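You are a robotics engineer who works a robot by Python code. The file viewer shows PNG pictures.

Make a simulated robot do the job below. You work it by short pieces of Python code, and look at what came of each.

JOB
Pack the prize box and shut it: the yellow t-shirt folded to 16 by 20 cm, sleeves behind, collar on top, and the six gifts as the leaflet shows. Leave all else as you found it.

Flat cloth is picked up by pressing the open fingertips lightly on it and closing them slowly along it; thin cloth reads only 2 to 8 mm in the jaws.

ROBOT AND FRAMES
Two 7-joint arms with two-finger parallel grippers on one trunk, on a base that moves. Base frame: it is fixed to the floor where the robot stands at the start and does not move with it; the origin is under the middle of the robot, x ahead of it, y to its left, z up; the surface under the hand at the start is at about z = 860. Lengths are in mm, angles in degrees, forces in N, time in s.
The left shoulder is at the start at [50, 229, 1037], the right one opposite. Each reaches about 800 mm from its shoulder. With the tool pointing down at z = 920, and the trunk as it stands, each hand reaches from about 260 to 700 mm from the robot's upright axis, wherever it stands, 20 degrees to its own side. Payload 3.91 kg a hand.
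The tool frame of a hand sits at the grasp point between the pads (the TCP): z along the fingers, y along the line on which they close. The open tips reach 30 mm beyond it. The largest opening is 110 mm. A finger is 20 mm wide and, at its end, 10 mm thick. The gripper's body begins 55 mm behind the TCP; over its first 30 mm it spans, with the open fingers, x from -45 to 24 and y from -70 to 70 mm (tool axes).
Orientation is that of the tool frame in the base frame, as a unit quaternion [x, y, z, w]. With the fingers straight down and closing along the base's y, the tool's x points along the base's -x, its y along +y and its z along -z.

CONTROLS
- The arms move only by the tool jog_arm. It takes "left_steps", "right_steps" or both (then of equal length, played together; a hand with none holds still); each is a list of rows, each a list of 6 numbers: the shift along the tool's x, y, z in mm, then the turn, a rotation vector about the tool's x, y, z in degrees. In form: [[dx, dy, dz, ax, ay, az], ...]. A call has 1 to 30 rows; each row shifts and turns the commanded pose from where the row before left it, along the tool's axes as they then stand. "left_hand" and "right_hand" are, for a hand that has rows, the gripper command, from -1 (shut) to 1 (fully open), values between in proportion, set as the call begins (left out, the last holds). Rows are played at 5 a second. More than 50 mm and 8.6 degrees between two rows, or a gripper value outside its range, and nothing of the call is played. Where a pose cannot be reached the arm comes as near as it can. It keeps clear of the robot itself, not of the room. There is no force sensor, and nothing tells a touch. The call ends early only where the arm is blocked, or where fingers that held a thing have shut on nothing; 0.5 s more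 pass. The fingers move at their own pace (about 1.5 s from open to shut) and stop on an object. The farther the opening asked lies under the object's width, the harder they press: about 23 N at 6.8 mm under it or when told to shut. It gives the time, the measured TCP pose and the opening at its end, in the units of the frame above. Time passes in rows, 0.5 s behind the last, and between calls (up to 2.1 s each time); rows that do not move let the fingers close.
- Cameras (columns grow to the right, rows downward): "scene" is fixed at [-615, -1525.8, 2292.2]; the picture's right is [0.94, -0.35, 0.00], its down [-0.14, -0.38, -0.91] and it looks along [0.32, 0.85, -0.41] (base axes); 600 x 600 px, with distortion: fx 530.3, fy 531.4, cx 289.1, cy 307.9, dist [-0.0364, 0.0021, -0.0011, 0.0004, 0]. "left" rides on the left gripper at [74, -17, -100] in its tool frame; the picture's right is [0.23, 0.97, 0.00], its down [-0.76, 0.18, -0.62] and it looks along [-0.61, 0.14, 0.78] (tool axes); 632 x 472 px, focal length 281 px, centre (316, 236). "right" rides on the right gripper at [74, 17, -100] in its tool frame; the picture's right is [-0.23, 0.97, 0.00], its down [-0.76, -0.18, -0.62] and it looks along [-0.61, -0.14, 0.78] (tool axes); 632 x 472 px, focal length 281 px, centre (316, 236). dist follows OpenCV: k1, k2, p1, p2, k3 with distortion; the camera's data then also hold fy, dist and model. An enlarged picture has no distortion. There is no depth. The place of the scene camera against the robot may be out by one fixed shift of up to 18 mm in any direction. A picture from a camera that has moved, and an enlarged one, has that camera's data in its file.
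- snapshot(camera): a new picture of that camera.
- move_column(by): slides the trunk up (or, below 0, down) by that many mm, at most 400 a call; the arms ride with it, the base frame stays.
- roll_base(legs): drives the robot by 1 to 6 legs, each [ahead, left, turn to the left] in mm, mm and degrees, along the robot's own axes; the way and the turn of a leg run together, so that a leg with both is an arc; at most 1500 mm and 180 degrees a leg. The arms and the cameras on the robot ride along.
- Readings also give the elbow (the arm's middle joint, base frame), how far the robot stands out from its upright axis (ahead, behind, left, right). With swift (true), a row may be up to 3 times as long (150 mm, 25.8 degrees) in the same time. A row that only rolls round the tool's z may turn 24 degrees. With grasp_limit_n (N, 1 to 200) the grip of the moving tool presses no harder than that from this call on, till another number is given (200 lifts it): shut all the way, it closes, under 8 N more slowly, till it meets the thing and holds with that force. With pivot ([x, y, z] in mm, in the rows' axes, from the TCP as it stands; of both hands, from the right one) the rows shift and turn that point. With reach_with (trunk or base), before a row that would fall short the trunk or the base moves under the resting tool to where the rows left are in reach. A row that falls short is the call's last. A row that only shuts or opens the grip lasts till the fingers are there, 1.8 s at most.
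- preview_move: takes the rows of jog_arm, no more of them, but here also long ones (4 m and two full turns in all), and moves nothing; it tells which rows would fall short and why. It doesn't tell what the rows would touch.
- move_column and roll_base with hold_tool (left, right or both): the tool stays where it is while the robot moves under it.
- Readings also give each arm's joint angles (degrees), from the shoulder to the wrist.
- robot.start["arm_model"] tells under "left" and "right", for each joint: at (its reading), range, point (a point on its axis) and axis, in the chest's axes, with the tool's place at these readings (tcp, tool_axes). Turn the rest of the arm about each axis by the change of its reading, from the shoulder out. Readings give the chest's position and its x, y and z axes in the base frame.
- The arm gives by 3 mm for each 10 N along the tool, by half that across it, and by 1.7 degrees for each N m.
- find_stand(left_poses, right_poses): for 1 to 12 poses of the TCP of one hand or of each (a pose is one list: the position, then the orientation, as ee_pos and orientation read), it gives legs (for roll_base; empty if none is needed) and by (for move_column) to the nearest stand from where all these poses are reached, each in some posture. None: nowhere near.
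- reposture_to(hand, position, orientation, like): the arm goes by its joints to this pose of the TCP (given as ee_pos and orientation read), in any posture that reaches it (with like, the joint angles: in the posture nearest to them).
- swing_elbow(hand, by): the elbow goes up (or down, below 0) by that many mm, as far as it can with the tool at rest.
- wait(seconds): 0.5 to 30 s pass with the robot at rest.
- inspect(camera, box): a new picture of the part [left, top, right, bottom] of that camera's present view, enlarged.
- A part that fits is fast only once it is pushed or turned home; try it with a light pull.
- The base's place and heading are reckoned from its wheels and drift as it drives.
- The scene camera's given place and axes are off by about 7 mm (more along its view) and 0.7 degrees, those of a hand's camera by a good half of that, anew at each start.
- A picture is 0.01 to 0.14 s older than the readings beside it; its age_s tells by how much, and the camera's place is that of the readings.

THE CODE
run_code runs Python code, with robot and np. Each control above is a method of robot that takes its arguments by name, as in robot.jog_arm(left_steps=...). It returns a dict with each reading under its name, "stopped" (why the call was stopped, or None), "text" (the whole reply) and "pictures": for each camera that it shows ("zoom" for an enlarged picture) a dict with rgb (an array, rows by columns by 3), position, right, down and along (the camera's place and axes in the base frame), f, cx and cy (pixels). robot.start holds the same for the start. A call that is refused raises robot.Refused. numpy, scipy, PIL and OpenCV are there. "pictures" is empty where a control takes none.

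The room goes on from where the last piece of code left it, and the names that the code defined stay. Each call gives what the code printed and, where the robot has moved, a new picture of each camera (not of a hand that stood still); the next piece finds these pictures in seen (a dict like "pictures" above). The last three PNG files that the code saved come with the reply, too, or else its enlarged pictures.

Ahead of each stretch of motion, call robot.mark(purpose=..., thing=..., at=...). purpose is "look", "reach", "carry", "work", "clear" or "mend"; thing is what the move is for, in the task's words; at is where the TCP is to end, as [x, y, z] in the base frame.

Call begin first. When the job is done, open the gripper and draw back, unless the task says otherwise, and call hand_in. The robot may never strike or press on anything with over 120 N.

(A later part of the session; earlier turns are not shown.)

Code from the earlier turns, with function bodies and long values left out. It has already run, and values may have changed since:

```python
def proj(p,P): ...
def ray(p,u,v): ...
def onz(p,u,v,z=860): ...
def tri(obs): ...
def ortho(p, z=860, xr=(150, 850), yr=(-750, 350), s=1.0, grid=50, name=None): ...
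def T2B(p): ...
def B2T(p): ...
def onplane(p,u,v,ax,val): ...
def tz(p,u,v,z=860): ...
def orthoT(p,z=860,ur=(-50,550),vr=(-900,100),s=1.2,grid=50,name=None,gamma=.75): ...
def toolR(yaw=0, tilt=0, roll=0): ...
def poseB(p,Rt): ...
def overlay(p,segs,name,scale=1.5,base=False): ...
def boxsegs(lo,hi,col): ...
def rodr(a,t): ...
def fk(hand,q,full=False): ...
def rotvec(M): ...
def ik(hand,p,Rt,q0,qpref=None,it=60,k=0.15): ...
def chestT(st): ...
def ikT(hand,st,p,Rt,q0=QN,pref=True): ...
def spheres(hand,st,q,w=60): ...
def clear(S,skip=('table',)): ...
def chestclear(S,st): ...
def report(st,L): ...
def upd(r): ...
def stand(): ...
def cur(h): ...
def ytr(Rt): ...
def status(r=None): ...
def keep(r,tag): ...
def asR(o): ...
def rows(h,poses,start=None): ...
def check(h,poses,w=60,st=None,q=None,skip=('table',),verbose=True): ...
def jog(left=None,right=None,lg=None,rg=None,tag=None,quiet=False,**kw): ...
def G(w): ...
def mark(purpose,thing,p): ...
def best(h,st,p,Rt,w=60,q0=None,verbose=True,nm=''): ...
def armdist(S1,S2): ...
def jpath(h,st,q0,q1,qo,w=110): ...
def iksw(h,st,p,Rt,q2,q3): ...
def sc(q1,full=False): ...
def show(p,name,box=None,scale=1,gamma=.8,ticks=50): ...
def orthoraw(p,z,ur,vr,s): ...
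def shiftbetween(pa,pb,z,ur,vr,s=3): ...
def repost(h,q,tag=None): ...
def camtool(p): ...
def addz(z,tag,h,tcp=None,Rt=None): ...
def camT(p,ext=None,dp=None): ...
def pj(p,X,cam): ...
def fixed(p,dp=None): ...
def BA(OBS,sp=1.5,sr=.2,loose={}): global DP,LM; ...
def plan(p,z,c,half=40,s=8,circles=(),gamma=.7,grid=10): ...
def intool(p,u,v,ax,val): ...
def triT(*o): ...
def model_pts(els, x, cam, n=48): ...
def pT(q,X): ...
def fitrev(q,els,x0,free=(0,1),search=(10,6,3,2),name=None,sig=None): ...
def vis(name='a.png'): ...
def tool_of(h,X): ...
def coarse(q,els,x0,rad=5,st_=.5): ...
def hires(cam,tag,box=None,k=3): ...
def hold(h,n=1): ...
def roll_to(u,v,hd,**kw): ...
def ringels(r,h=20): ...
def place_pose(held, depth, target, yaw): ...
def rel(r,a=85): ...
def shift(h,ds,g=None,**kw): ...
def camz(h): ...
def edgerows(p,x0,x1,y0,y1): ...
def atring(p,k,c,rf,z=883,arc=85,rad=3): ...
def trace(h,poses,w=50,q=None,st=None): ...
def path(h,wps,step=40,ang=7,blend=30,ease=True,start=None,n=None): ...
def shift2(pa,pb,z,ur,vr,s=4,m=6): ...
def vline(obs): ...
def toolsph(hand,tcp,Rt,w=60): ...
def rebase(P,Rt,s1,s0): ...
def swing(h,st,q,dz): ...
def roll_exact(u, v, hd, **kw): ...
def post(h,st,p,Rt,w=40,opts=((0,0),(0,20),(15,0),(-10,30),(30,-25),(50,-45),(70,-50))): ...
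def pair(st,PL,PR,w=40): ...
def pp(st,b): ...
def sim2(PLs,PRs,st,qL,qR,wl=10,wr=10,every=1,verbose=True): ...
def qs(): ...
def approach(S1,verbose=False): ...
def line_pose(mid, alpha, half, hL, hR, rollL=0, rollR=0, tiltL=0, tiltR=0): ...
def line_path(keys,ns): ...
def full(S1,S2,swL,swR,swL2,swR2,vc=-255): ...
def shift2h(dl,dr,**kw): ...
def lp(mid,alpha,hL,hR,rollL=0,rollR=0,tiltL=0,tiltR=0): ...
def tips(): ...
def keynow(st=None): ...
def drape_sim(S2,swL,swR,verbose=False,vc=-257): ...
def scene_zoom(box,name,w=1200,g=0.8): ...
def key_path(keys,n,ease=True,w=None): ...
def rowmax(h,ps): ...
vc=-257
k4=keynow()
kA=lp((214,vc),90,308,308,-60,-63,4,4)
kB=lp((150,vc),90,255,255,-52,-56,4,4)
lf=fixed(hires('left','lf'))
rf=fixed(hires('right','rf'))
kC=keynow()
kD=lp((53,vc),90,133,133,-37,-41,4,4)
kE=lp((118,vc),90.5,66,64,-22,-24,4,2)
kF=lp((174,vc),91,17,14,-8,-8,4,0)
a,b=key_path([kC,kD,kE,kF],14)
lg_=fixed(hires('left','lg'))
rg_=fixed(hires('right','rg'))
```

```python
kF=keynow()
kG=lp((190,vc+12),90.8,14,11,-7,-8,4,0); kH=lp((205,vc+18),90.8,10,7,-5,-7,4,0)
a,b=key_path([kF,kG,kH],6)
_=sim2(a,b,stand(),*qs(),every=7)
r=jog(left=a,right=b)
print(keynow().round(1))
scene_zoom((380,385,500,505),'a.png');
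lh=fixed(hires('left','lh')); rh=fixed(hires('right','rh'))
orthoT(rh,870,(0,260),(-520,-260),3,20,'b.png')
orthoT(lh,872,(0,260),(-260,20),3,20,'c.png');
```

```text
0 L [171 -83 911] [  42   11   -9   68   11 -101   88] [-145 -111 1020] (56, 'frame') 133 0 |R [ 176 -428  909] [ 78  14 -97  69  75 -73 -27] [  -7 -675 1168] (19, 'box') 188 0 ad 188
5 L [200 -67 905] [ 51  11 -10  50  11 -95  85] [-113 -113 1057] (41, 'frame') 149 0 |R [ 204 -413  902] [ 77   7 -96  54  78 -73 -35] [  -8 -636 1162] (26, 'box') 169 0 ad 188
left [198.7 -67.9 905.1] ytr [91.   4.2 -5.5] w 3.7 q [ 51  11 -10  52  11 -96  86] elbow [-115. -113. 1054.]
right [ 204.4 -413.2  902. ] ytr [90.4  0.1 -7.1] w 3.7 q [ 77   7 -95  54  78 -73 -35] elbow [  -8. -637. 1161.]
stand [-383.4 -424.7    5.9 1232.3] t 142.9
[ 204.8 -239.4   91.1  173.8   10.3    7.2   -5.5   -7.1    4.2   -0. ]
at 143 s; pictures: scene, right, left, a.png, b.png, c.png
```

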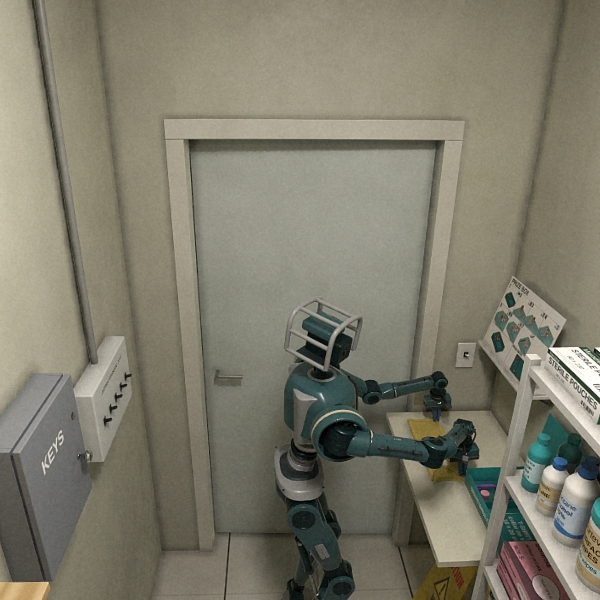

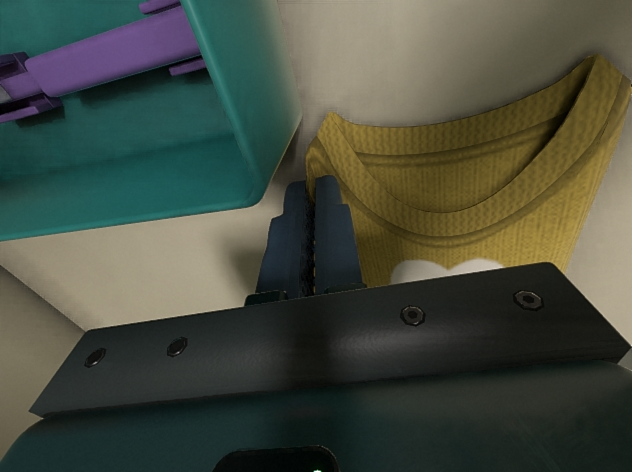

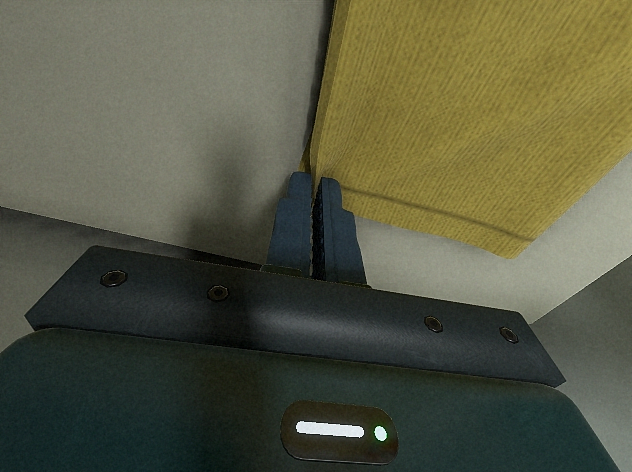

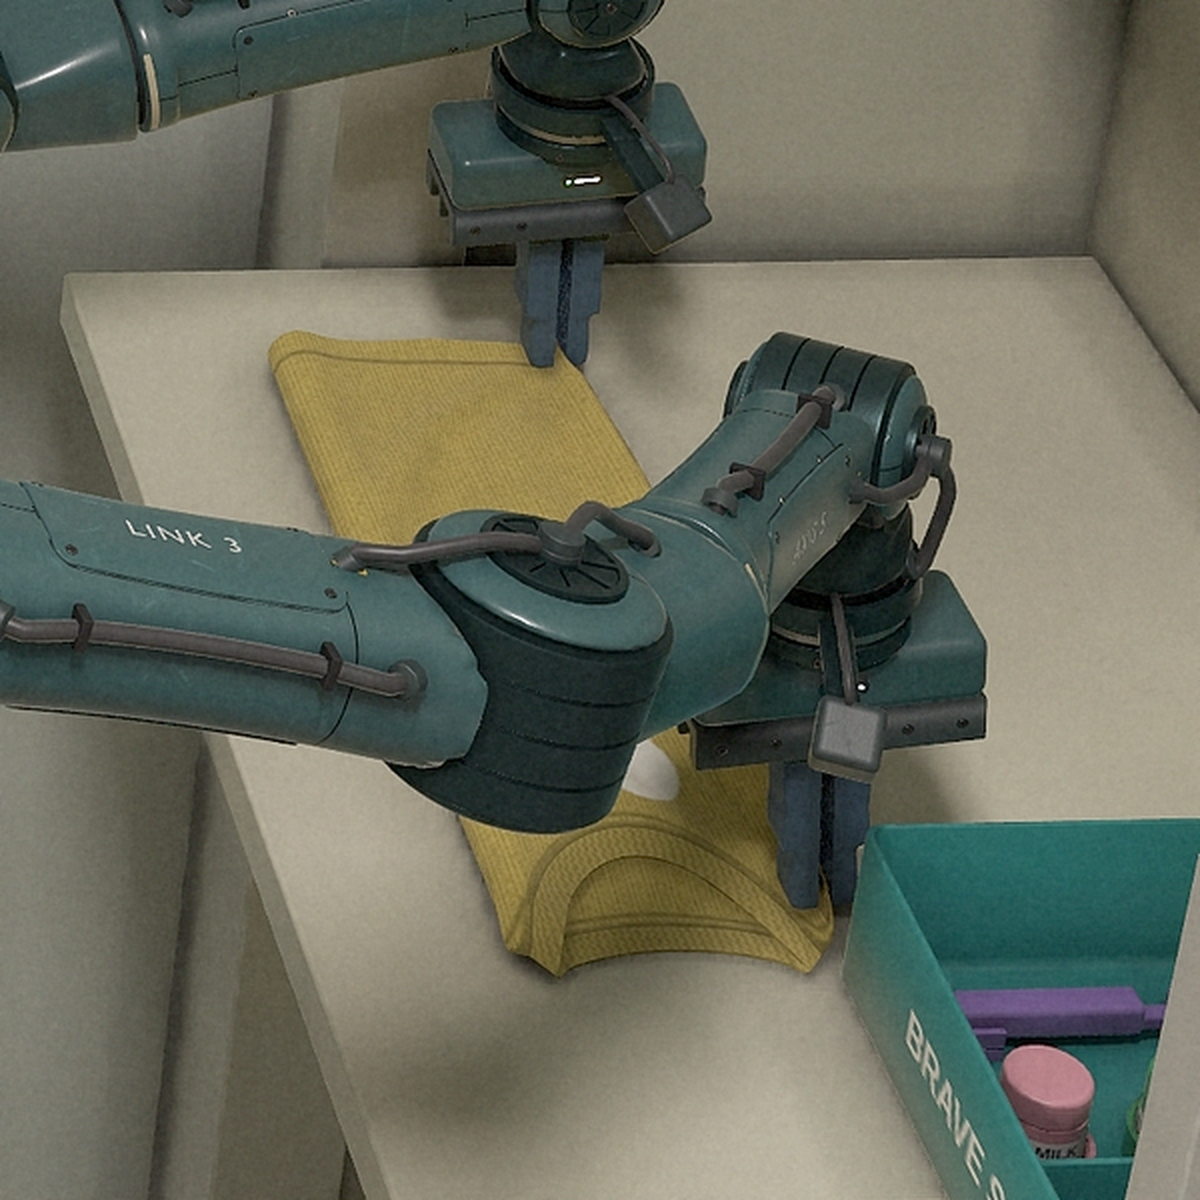

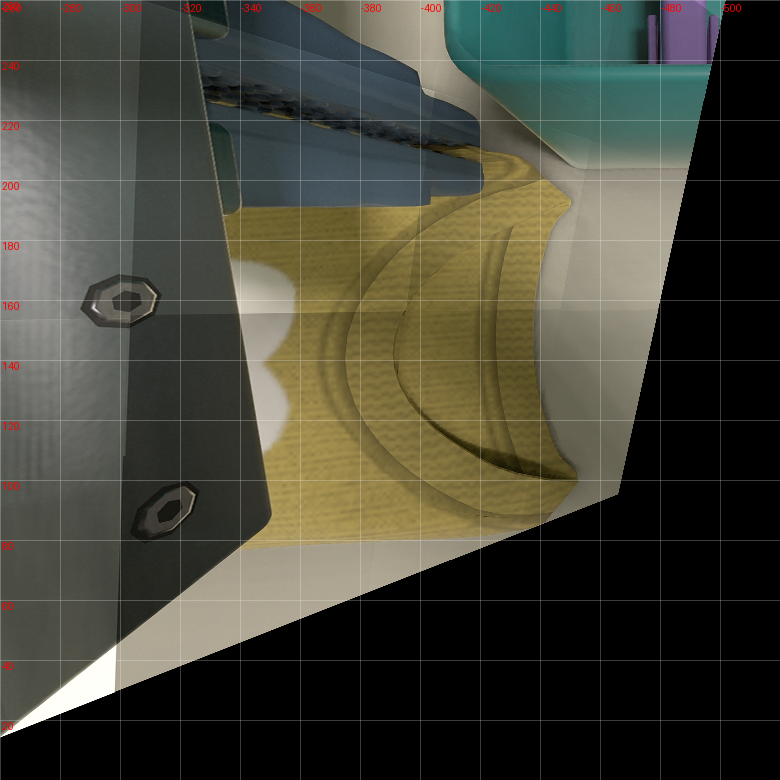

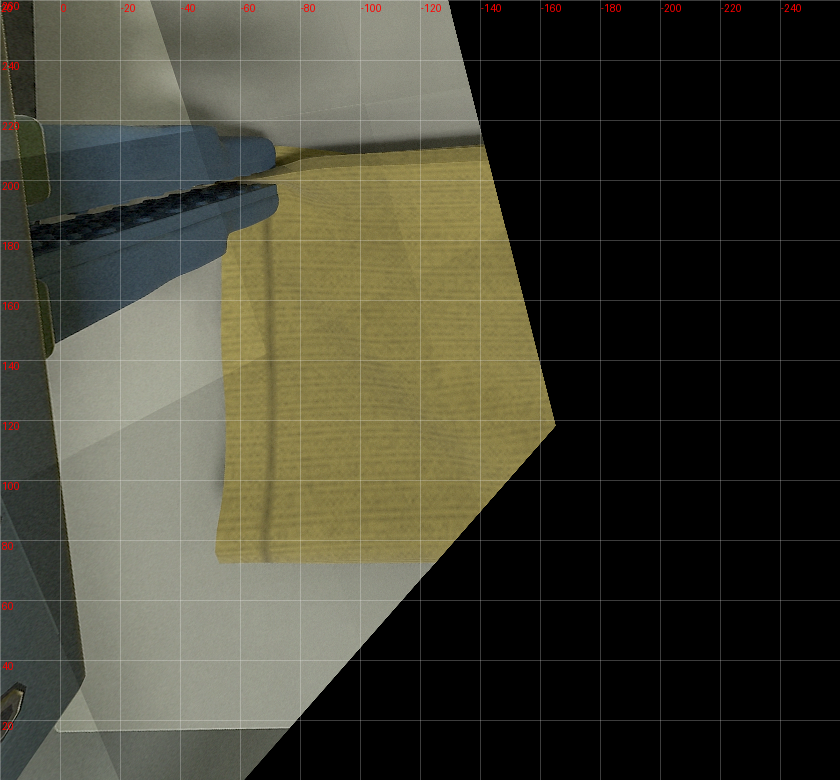

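```python
mark('mend','yellow t-shirt',(185,-240,901))
vc=-240
kH=keynow()
k1=lp((150,vc),90.5,62,60,-20,-22,4,2); k2=lp((100,vc),90.3,118,117,-33,-36,4,4); k3=lp((45,vc),90,160,160,-40,-45,4,4)
a,b=key_path([kH,k1,k2,k3],13)
print(rowmax('left',a),rowmax('right',b))
_=sim2(a,b,stand(),*qs(),every=6)
r=jog(left=a,right=b)
print(keynow().round(1))
scene_zoom((380,385,500,505),'a.png');
li=fixed(hires('left','li')); ri=fixed(hires('right','ri'))
show(li,'b.png',box=(800,0,1600,750),scale=1.2,ticks=50,gamma=.6); show(ri,'c.png',box=(800,50,1600,900),scale=1.2,ticks=50,gamma=.6)
```

```text
(np.float64(21.6), np.float64(3.9)) (np.float64(22.0), np.float64(4.2))
0 L [192 -68 910] [ 48  11  -9  58  11 -97  86] [-125 -110 1042] (42, 'frame') 144 0 |R [ 197 -413  907] [ 78  10 -96  59  76 -72 -32] [  -7 -649 1164] (26, 'box') 175 0 ad 189
6 L [102 -68 991] [  24   17    1  108   16 -103   90] [-226  -89  970] (64, 'frame') 128 0 |R [ 103 -416  989] [  86   24 -101  108   50  -78    6] [ -10 -723 1209] (92, 'box') 167 0 ad 198
12 L [  26  -68 1048] [  14   18   10  132   21 -107   90] [-276  -84  952] (87, 'door') 134 0 |R [  24 -416 1046] [  91   20 -102  129   41  -97   24] [  -5 -706 1231] (119, 'shelf') 69 0 ad 199
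left [  27.5  -67.8 1049.3] ytr [ 90.    4.  -39.4] w 3.7 q [  15   18   10  131   22 -108   90] elbow [-272.  -80.  954.]
right [  23.9 -416.  1046.7] ytr [ 90.2   4.1 -44.9] w 3.5 q [  92   20 -102  129   41  -96   24] elbow [  -5. -707. 1236.]
stand [-383.2 -424.8    5.9 1231.2] t 146.1
[  45.8 -239.7   89.8  174.   161.2  160.5  -39.4  -44.9    4.1    4.4]
at 147 s; pictures: scene, right, left, a.png, b.png, c.png
```

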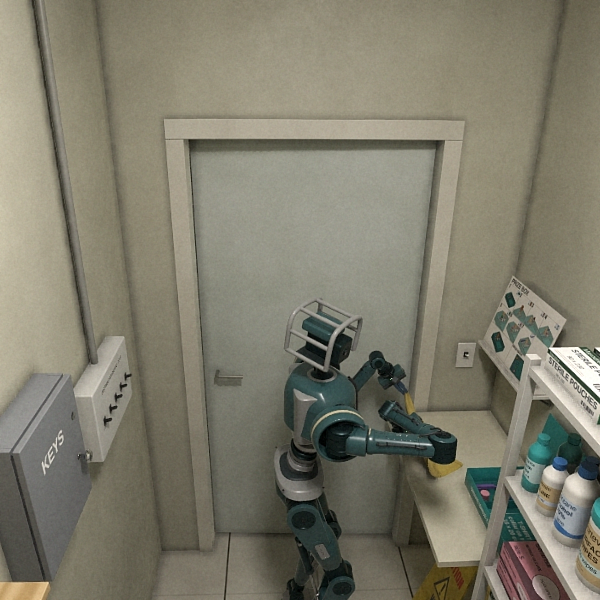

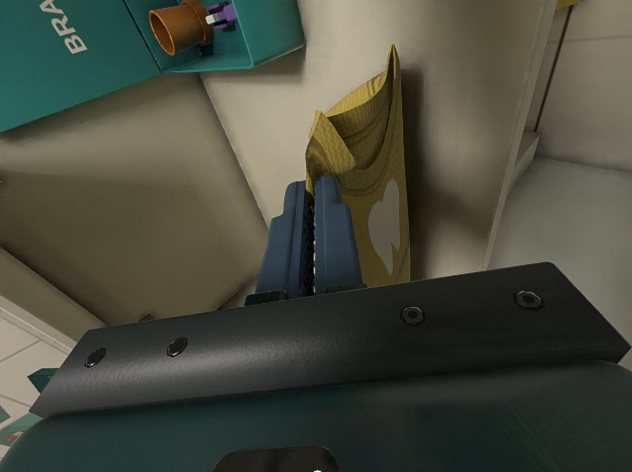

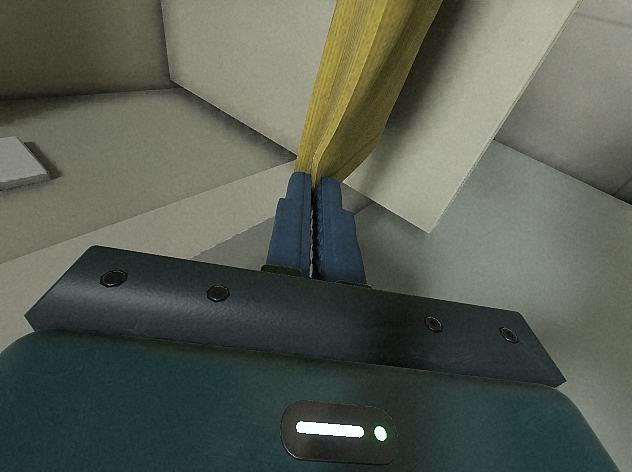

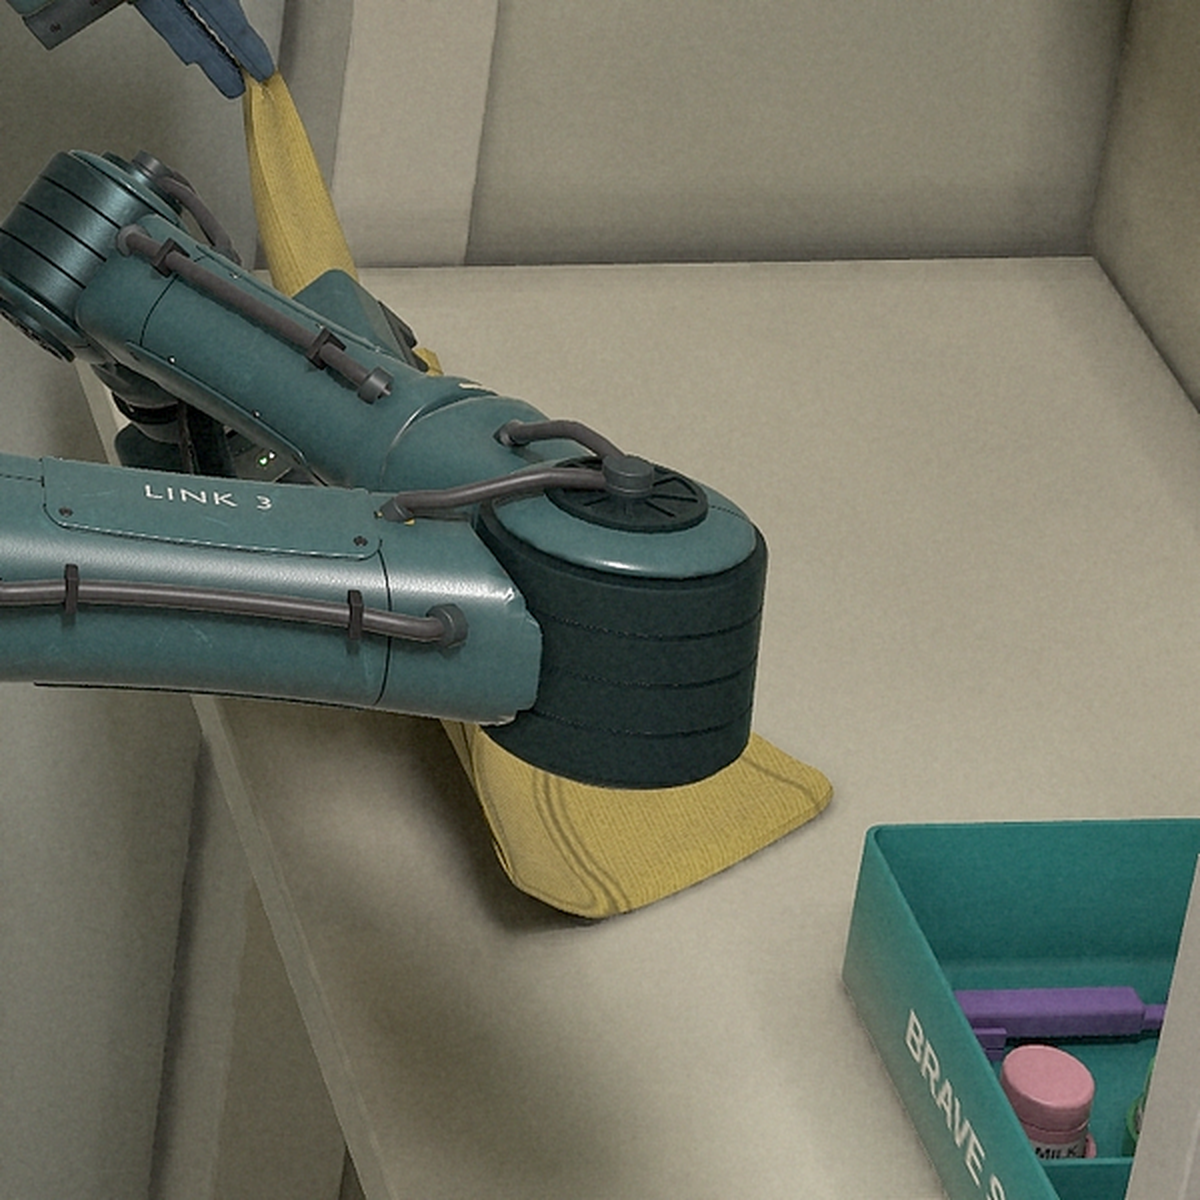

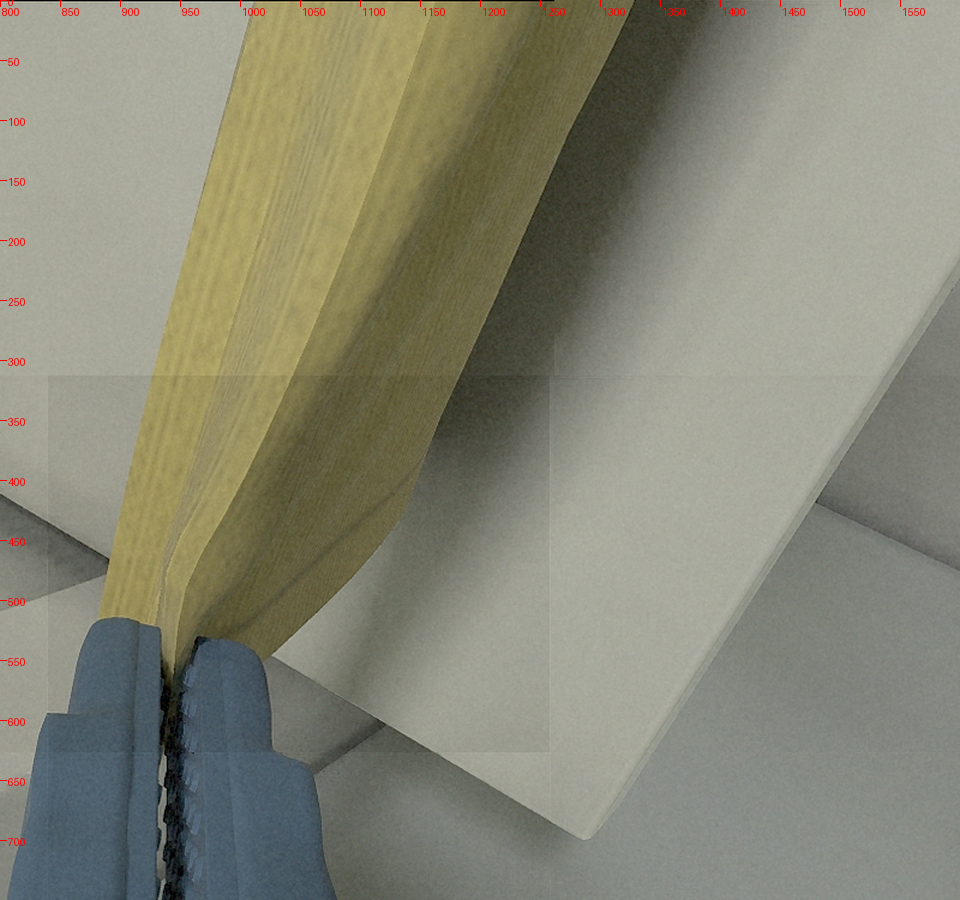

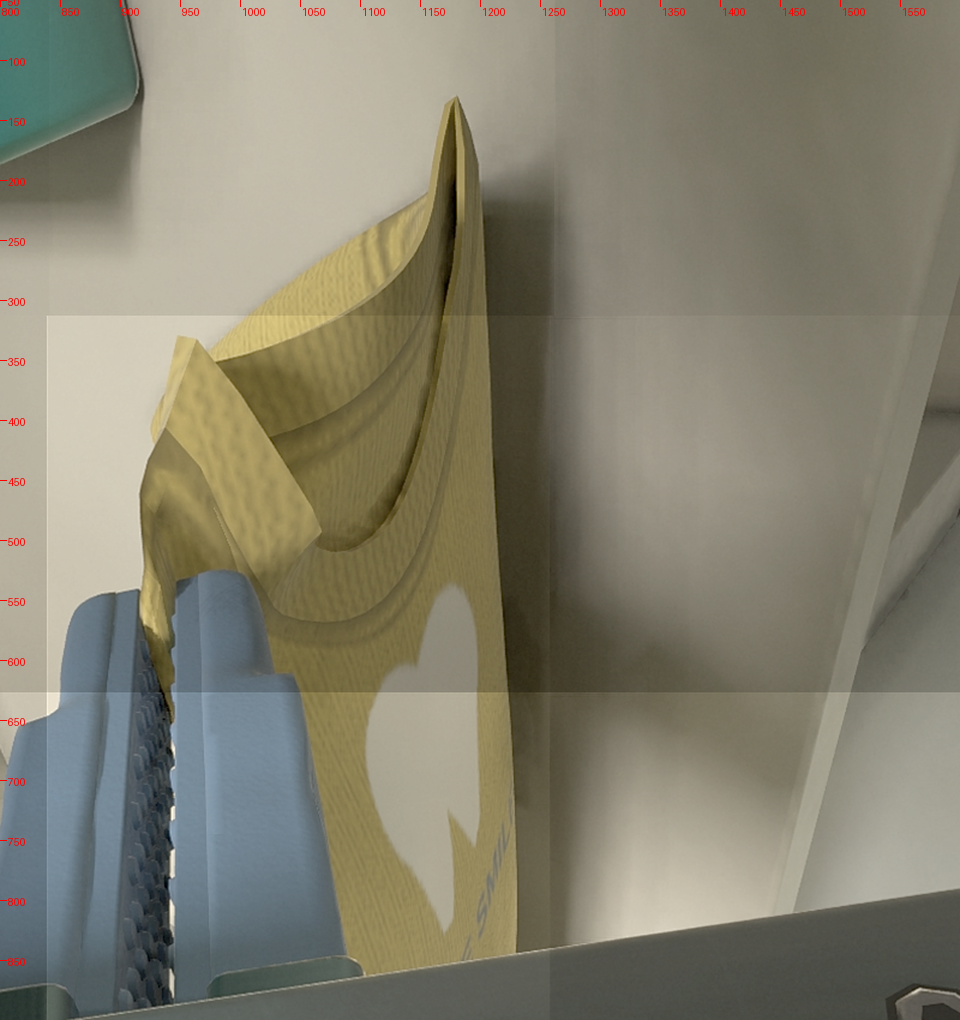

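```python
print('tip',tz(ri,926,410,865).round())
k3=keynow()
k4=lp((70,vc),90.3,146,146,-38,-43,4,4); k5=lp((112,vc),90.8,120,119,-32,-36,4,3); k6=lp((138,vc),91,100,98,-28,-31,4,3)
a,b=key_path([k3,k4,k5,k6],9)
r=jog(left=a,right=b)
print(keynow().round(1))
scene_zoom((380,385,500,505),'a.png');
lj=fixed(hires('left','lj')); rj=fixed(hires('right','rj'))
show(lj,'b.png',box=(800,0,1800,850),scale=1.1,ticks=50,gamma=.6); show(rj,'c.png',box=(800,50,1800,900),scale=1.1,ticks=50,gamma=.6)
```

```text
tip [ 237. -337.  865.]
left [121.6 -68.9 991.1] ytr [ 91.    4.1 -28.3] w 3.7 q [  28   17   -1  103   15 -102   90] elbow [-209.  -88.  978.]
right [ 125.9 -416.4  988.2] ytr [ 90.6   3.  -30.9] w 3.5 q [  88   23 -102  103   53  -75    3] elbow [  -8. -719. 1215.]
stand [-383.  -424.7    5.9 1230.4] t 148.7
[ 138.5 -240.6   90.9  174.1   99.8   97.5  -28.3  -31.     4.1    2.8]
at 149 s; pictures: scene, right, left, a.png, b.png, c.png
```

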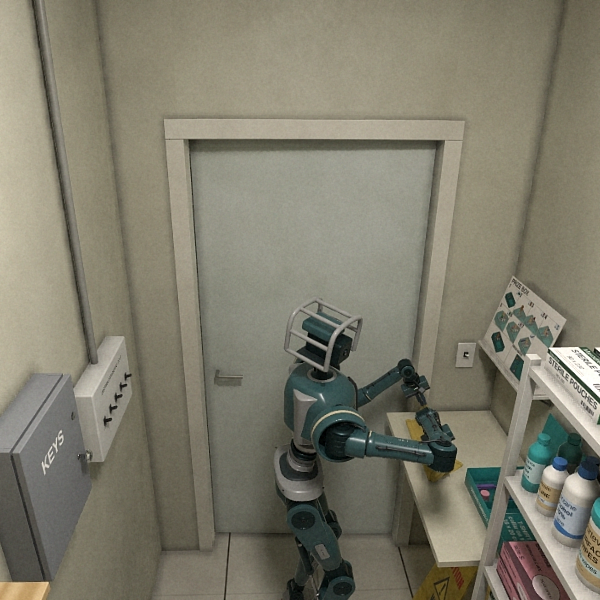

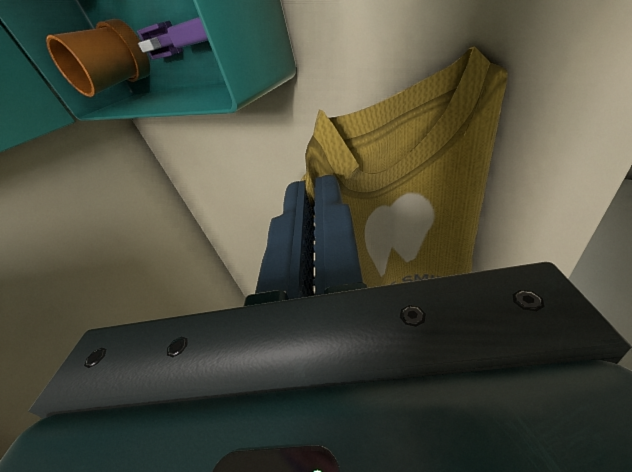

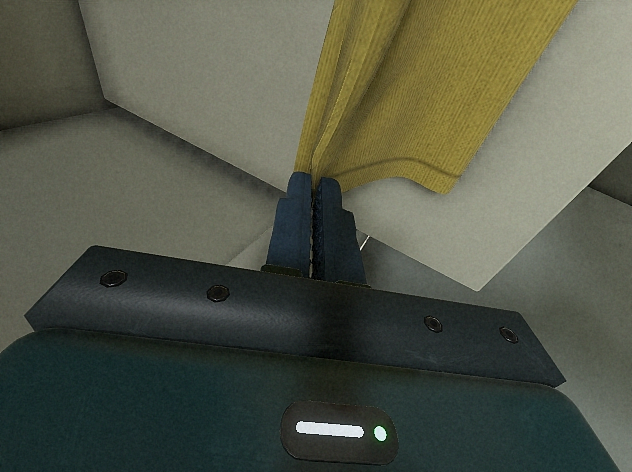

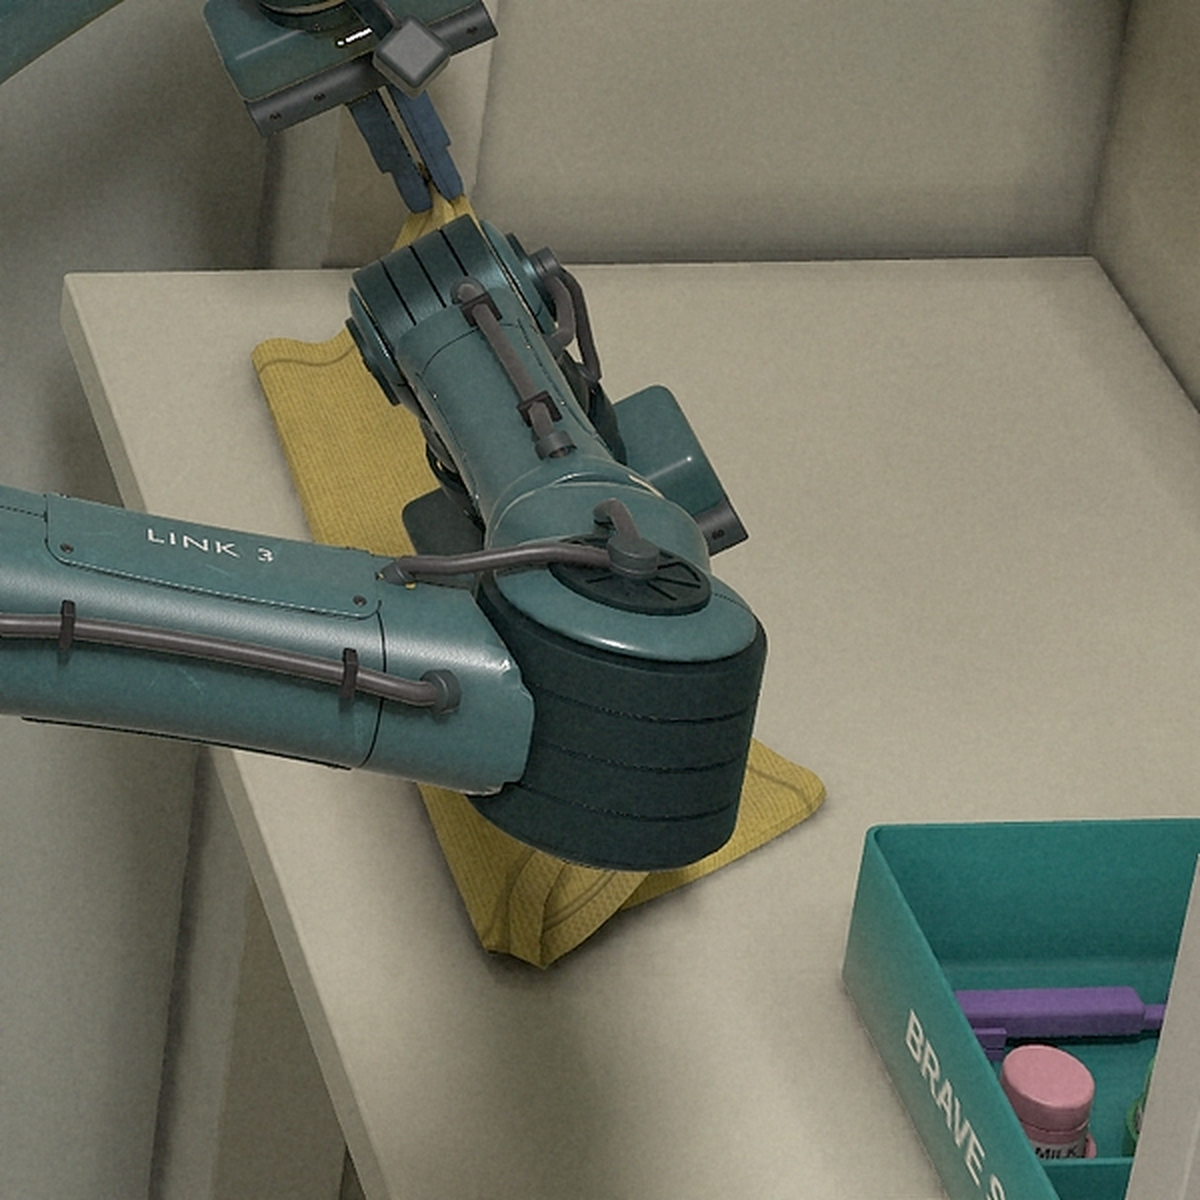

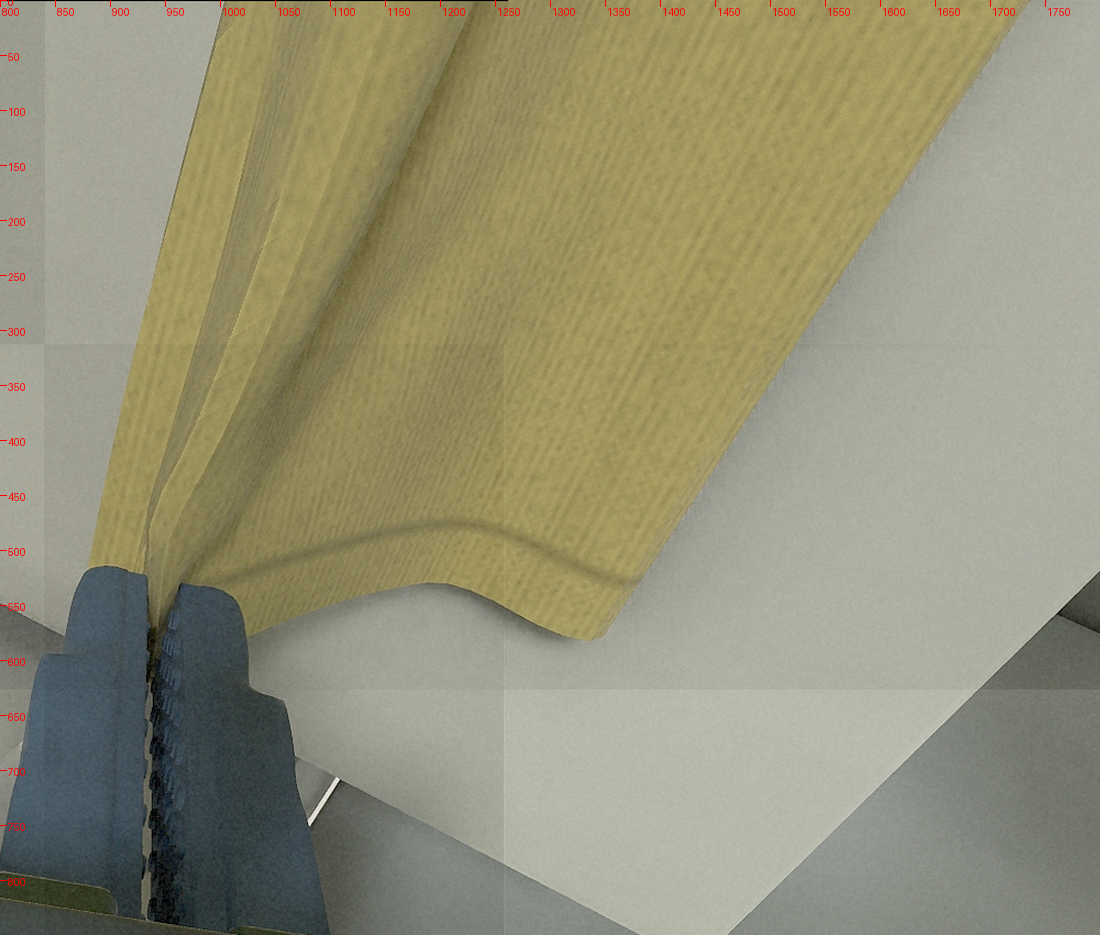

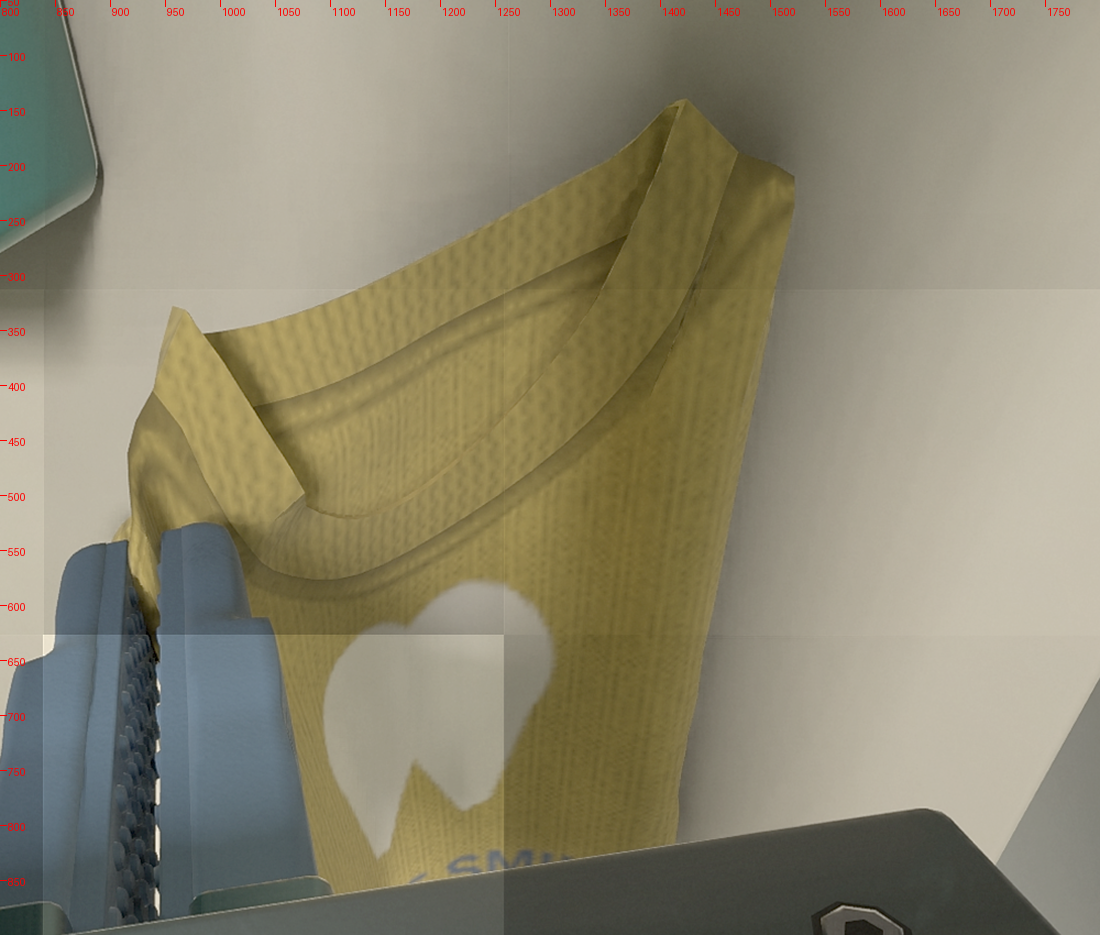

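```python
for zz in (872,878):
    print(zz,'L fold',[tz(lj,x,y,zz).round() for x,y in [(1345,578),(1530,300),(1735,2)]],'R fold',[tz(rj,x,y,zz-4).round() for x,y in [(1522,212),(1470,480),(1416,790)]],'collar tip',tz(rj,1422,140,zz).round(),'rib',tz(rj,1470,188,zz).round())
print('table edge L',tz(lj,1436,873,866).round(),tz(lj,1890,430,866).round(),'R',tz(rj,1710,835,862).round(),tz(rj,1890,500,862).round())
print('sleeve tip',tz(rj,915,520,865).round(),tz(rj,902,540,865).round())
```

```text
872 L fold [array([ 67., -57., 872.]), array([  68., -123.,  872.]), array([  68., -168.,  872.])] R fold [array([  71., -438.,  868.]), array([  70., -386.,  868.]), array([  66., -286.,  868.])] collar tip [  88. -451.  872.] rib [  79. -443.  872.]
878 L fold [array([ 68., -59., 878.]), array([  68., -124.,  878.]), array([  68., -168.,  878.])] R fold [array([  70., -439.,  874.]), array([  69., -389.,  874.]), array([  66., -292.,  874.])] collar tip [  87. -452.  878.] rib [  78. -445.  878.]
table edge L [ -1.  14. 866.] [   2. -123.  866.] R [   0. -287.  862.] [   4. -384.  862.]
sleeve tip [ 224. -357.  865.] [ 232. -348.  865.]
at 149 s; pictures: none, as the robot has not moved
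```

```python
k6=keynow()
k7=lp((143,vc),91.3,108,115,-28,-31,4,3)
a,b=key_path([k6,k7],3)
r=jog(left=a,right=b)
print(keynow().round(1))
scene_zoom((380,385,500,505),'a.png');
lk=fixed(hires('left','lk')); rk=fixed(hires('right','rk'))
show(lk,'b.png',box=(800,0,1800,850),scale=1.1,ticks=50,gamma=.6); show(rk,'c.png',box=(800,50,1800,900),scale=1.1,ticks=50,gamma=.6)
```

```text
left [125.  -68.4 999.5] ytr [ 90.9   4.  -27.8] w 3.7 q [  30   17   -2  102   15 -104   90] elbow [-201.  -87.  983.]
right [ 131.  -415.3 1006. ] ytr [ 91.7   3.1 -31.1] w 3.5 q [  89   23 -100  103   55  -75    0] elbow [  -8. -721. 1224.]
stand [-383.2 -424.8    5.9 1230.4] t 149.9
[ 142.7 -239.7   91.2  173.6  108.   115.3  -27.8  -31.1    3.9    3.3]
at 151 s; pictures: scene, right, left, a.png, b.png, c.png
```

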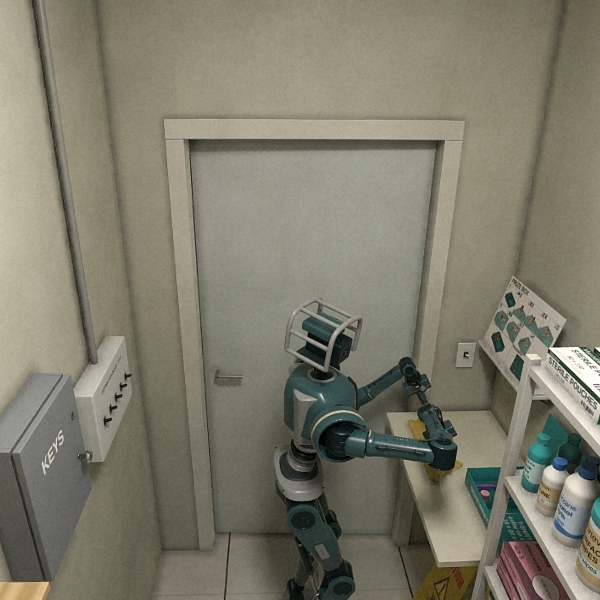

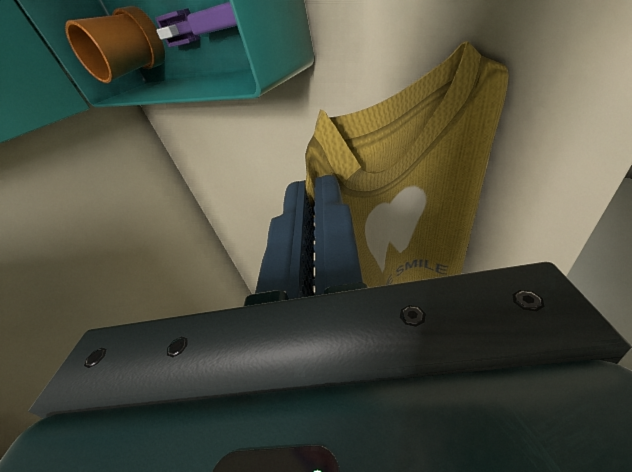

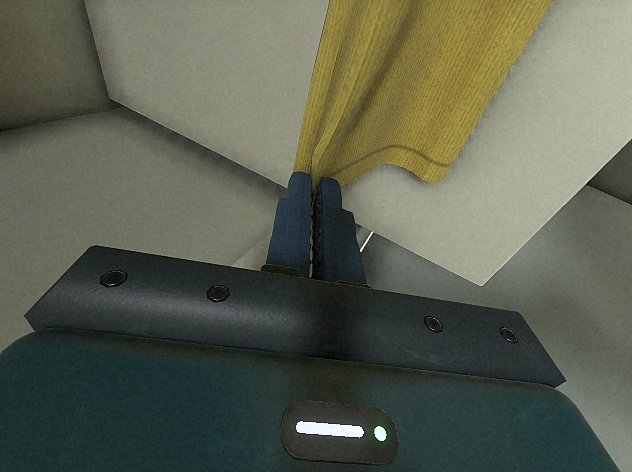

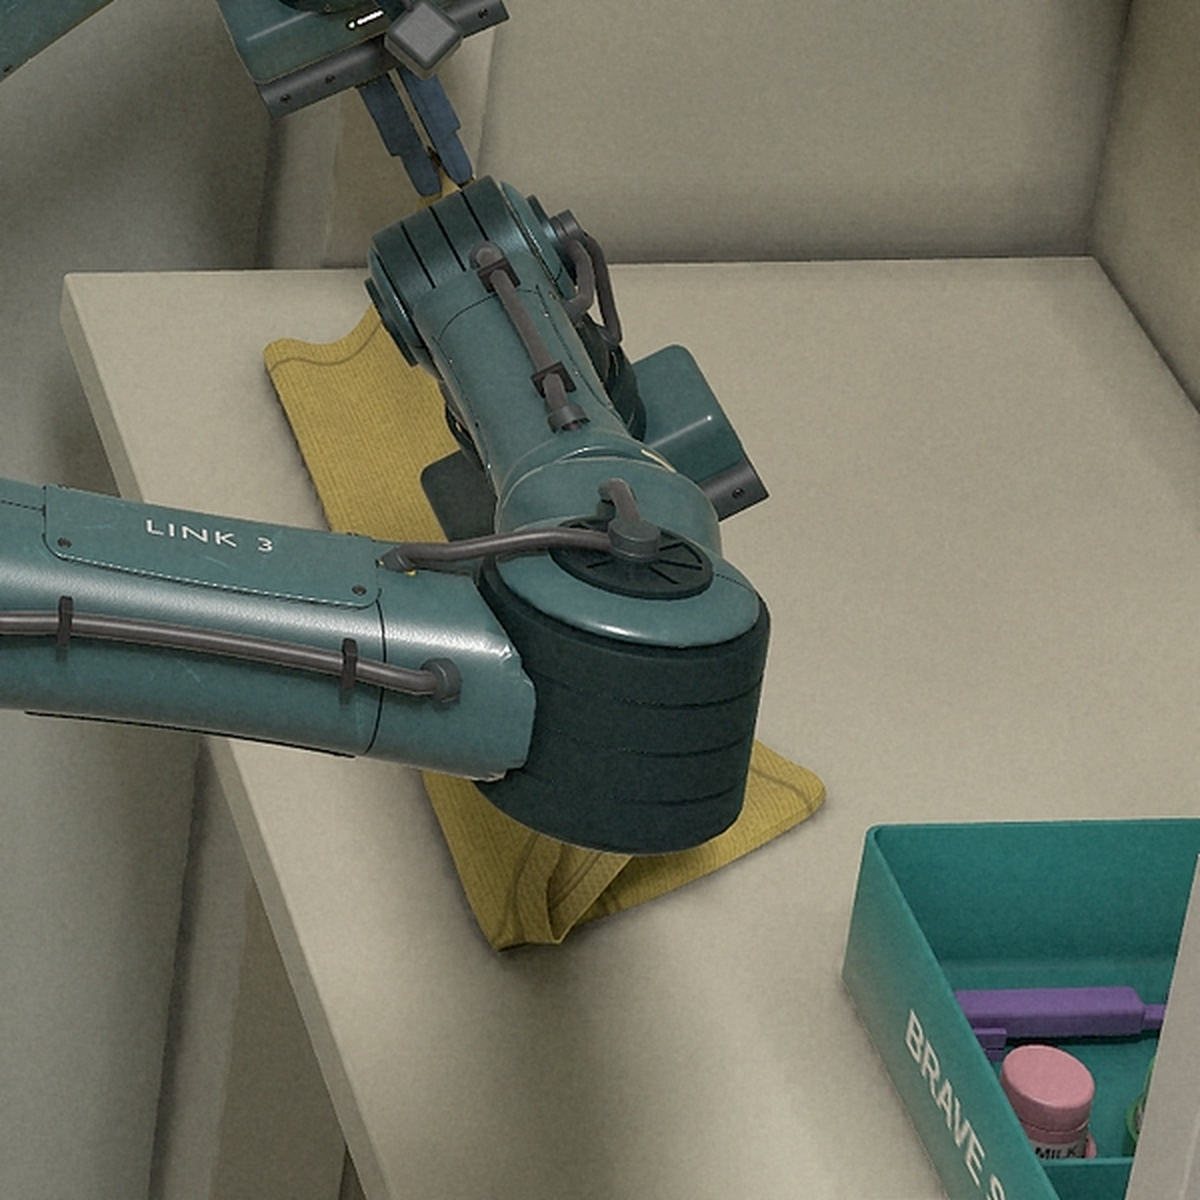

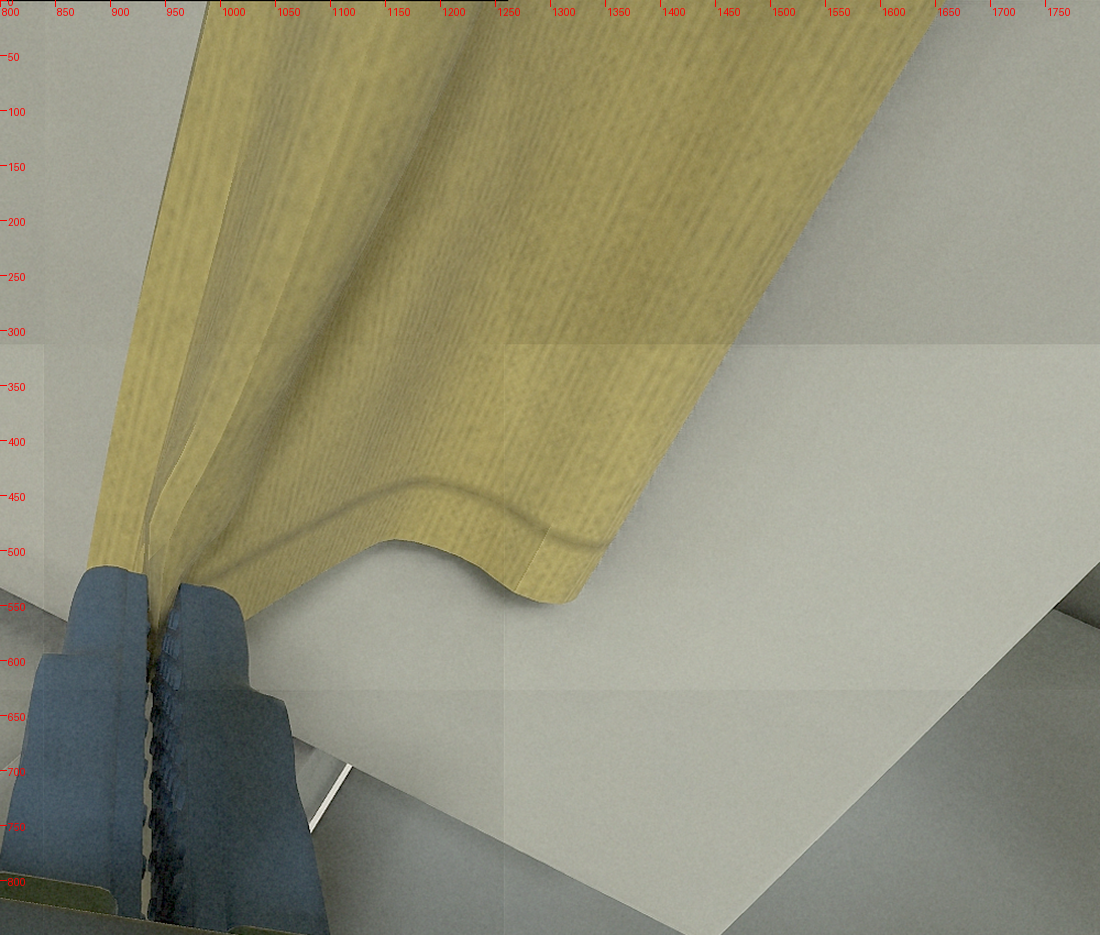

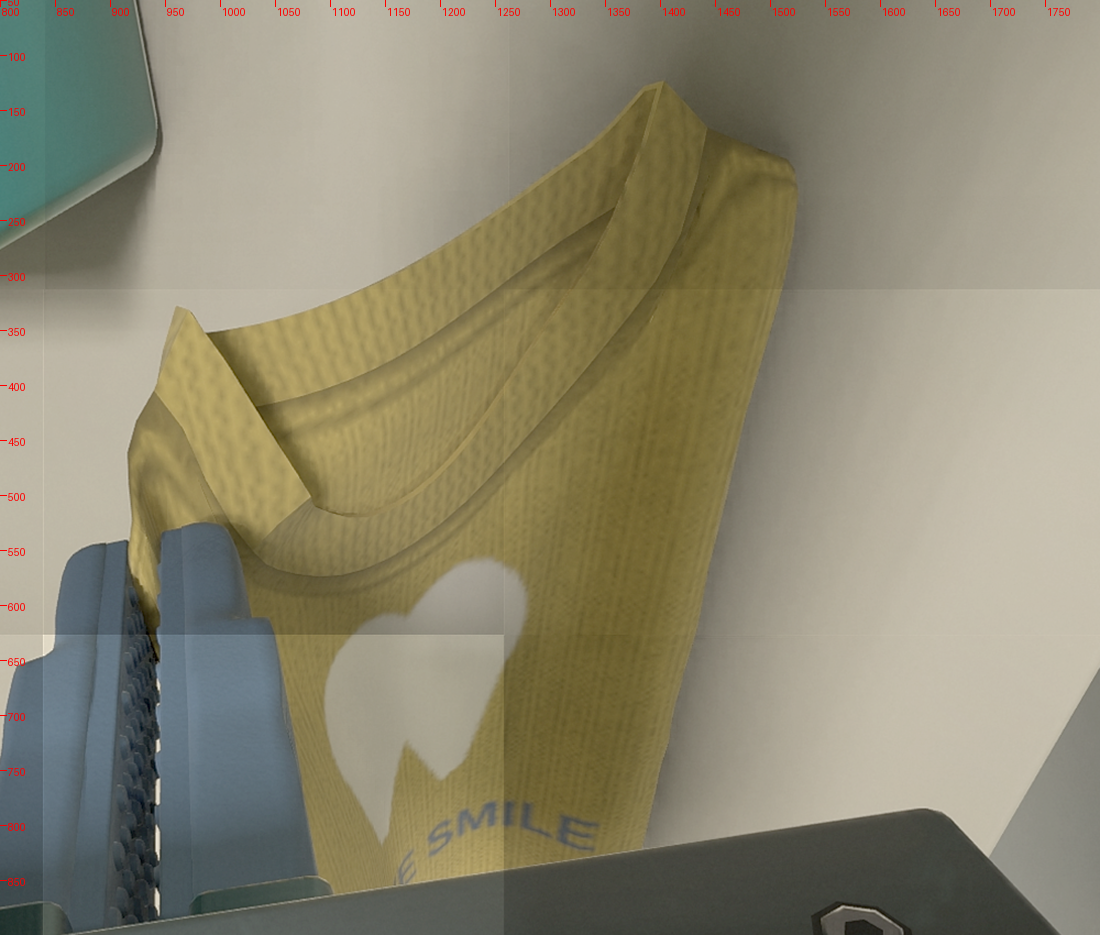

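```python
print('L fold',[tz(lk,x,y,876).round() for x,y in [(1322,545),(1650,15)]],'R fold',[tz(rk,x,y,872).round() for x,y in [(1524,215),(1450,520),(1386,820)]])
k7=keynow()
k8=lp((166,vc+2),91,90,94,-24,-27,4,2); k9=lp((188,vc+4),90.8,62,63,-18,-20,4,1); k10=lp((208,vc+6),90.8,29,27,-10,-12,4,0); k11=lp((216,vc+7),90.8,10,7,-6,-8,4,0)
a,b=key_path([k7,k8,k9,k10,k11],11)
_=sim2(a,b,stand(),*qs(),every=10)
r=jog(left=a,right=b)
print(keynow().round(1))
scene_zoom((380,385,500,505),'a.png');
ll=fixed(hires('left','ll')); rl=fixed(hires('right','rl'))
orthoT(rl,872,(0,280),(-520,-260),3,20,'b.png')
orthoT(ll,875,(0,280),(-260,20),3,20,'c.png');
```

```text
L fold [array([ 78., -59., 876.]), array([  80., -164.,  876.])] R fold [array([  77., -433.,  872.]), array([  77., -367.,  872.]), array([  75., -253.,  872.])]
0 L [130 -68 996] [  31   16   -2  101   15 -103   90] [-197  -88  985] (50, 'frame') 133 0 |R [ 136 -415 1002] [  89   23 -100  101   56  -75    0] [  -8 -718 1222] (75, 'box') 189 0 ad 196
10 L [210 -61 905] [ 54  11 -10  46  12 -93  85] [-106 -111 1065] (35, 'frame') 155 0 |R [ 214 -407  902] [ 78   5 -97  50  80 -71 -37] [  -8 -623 1164] (32, 'box') 164 0 ad 188
left [210.7 -60.8 905.7] ytr [91.  4. -6.] w 3.7 q [ 54  11 -10  46  11 -92  84] elbow [-106. -112. 1066.]
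right [ 214.4 -406.9  901.9] ytr [90.7  0.1 -7.9] w 3.5 q [ 78   5 -96  49  79 -71 -37] elbow [  -8. -623. 1162.]
stand [-383.3 -424.9    5.9 1231.5] t 153.3
[ 216.2 -232.7   90.8  174.1   10.9    7.2   -6.    -7.9    4.     0.1]
at 153 s; pictures: scene, right, left, a.png, b.png, c.png
```

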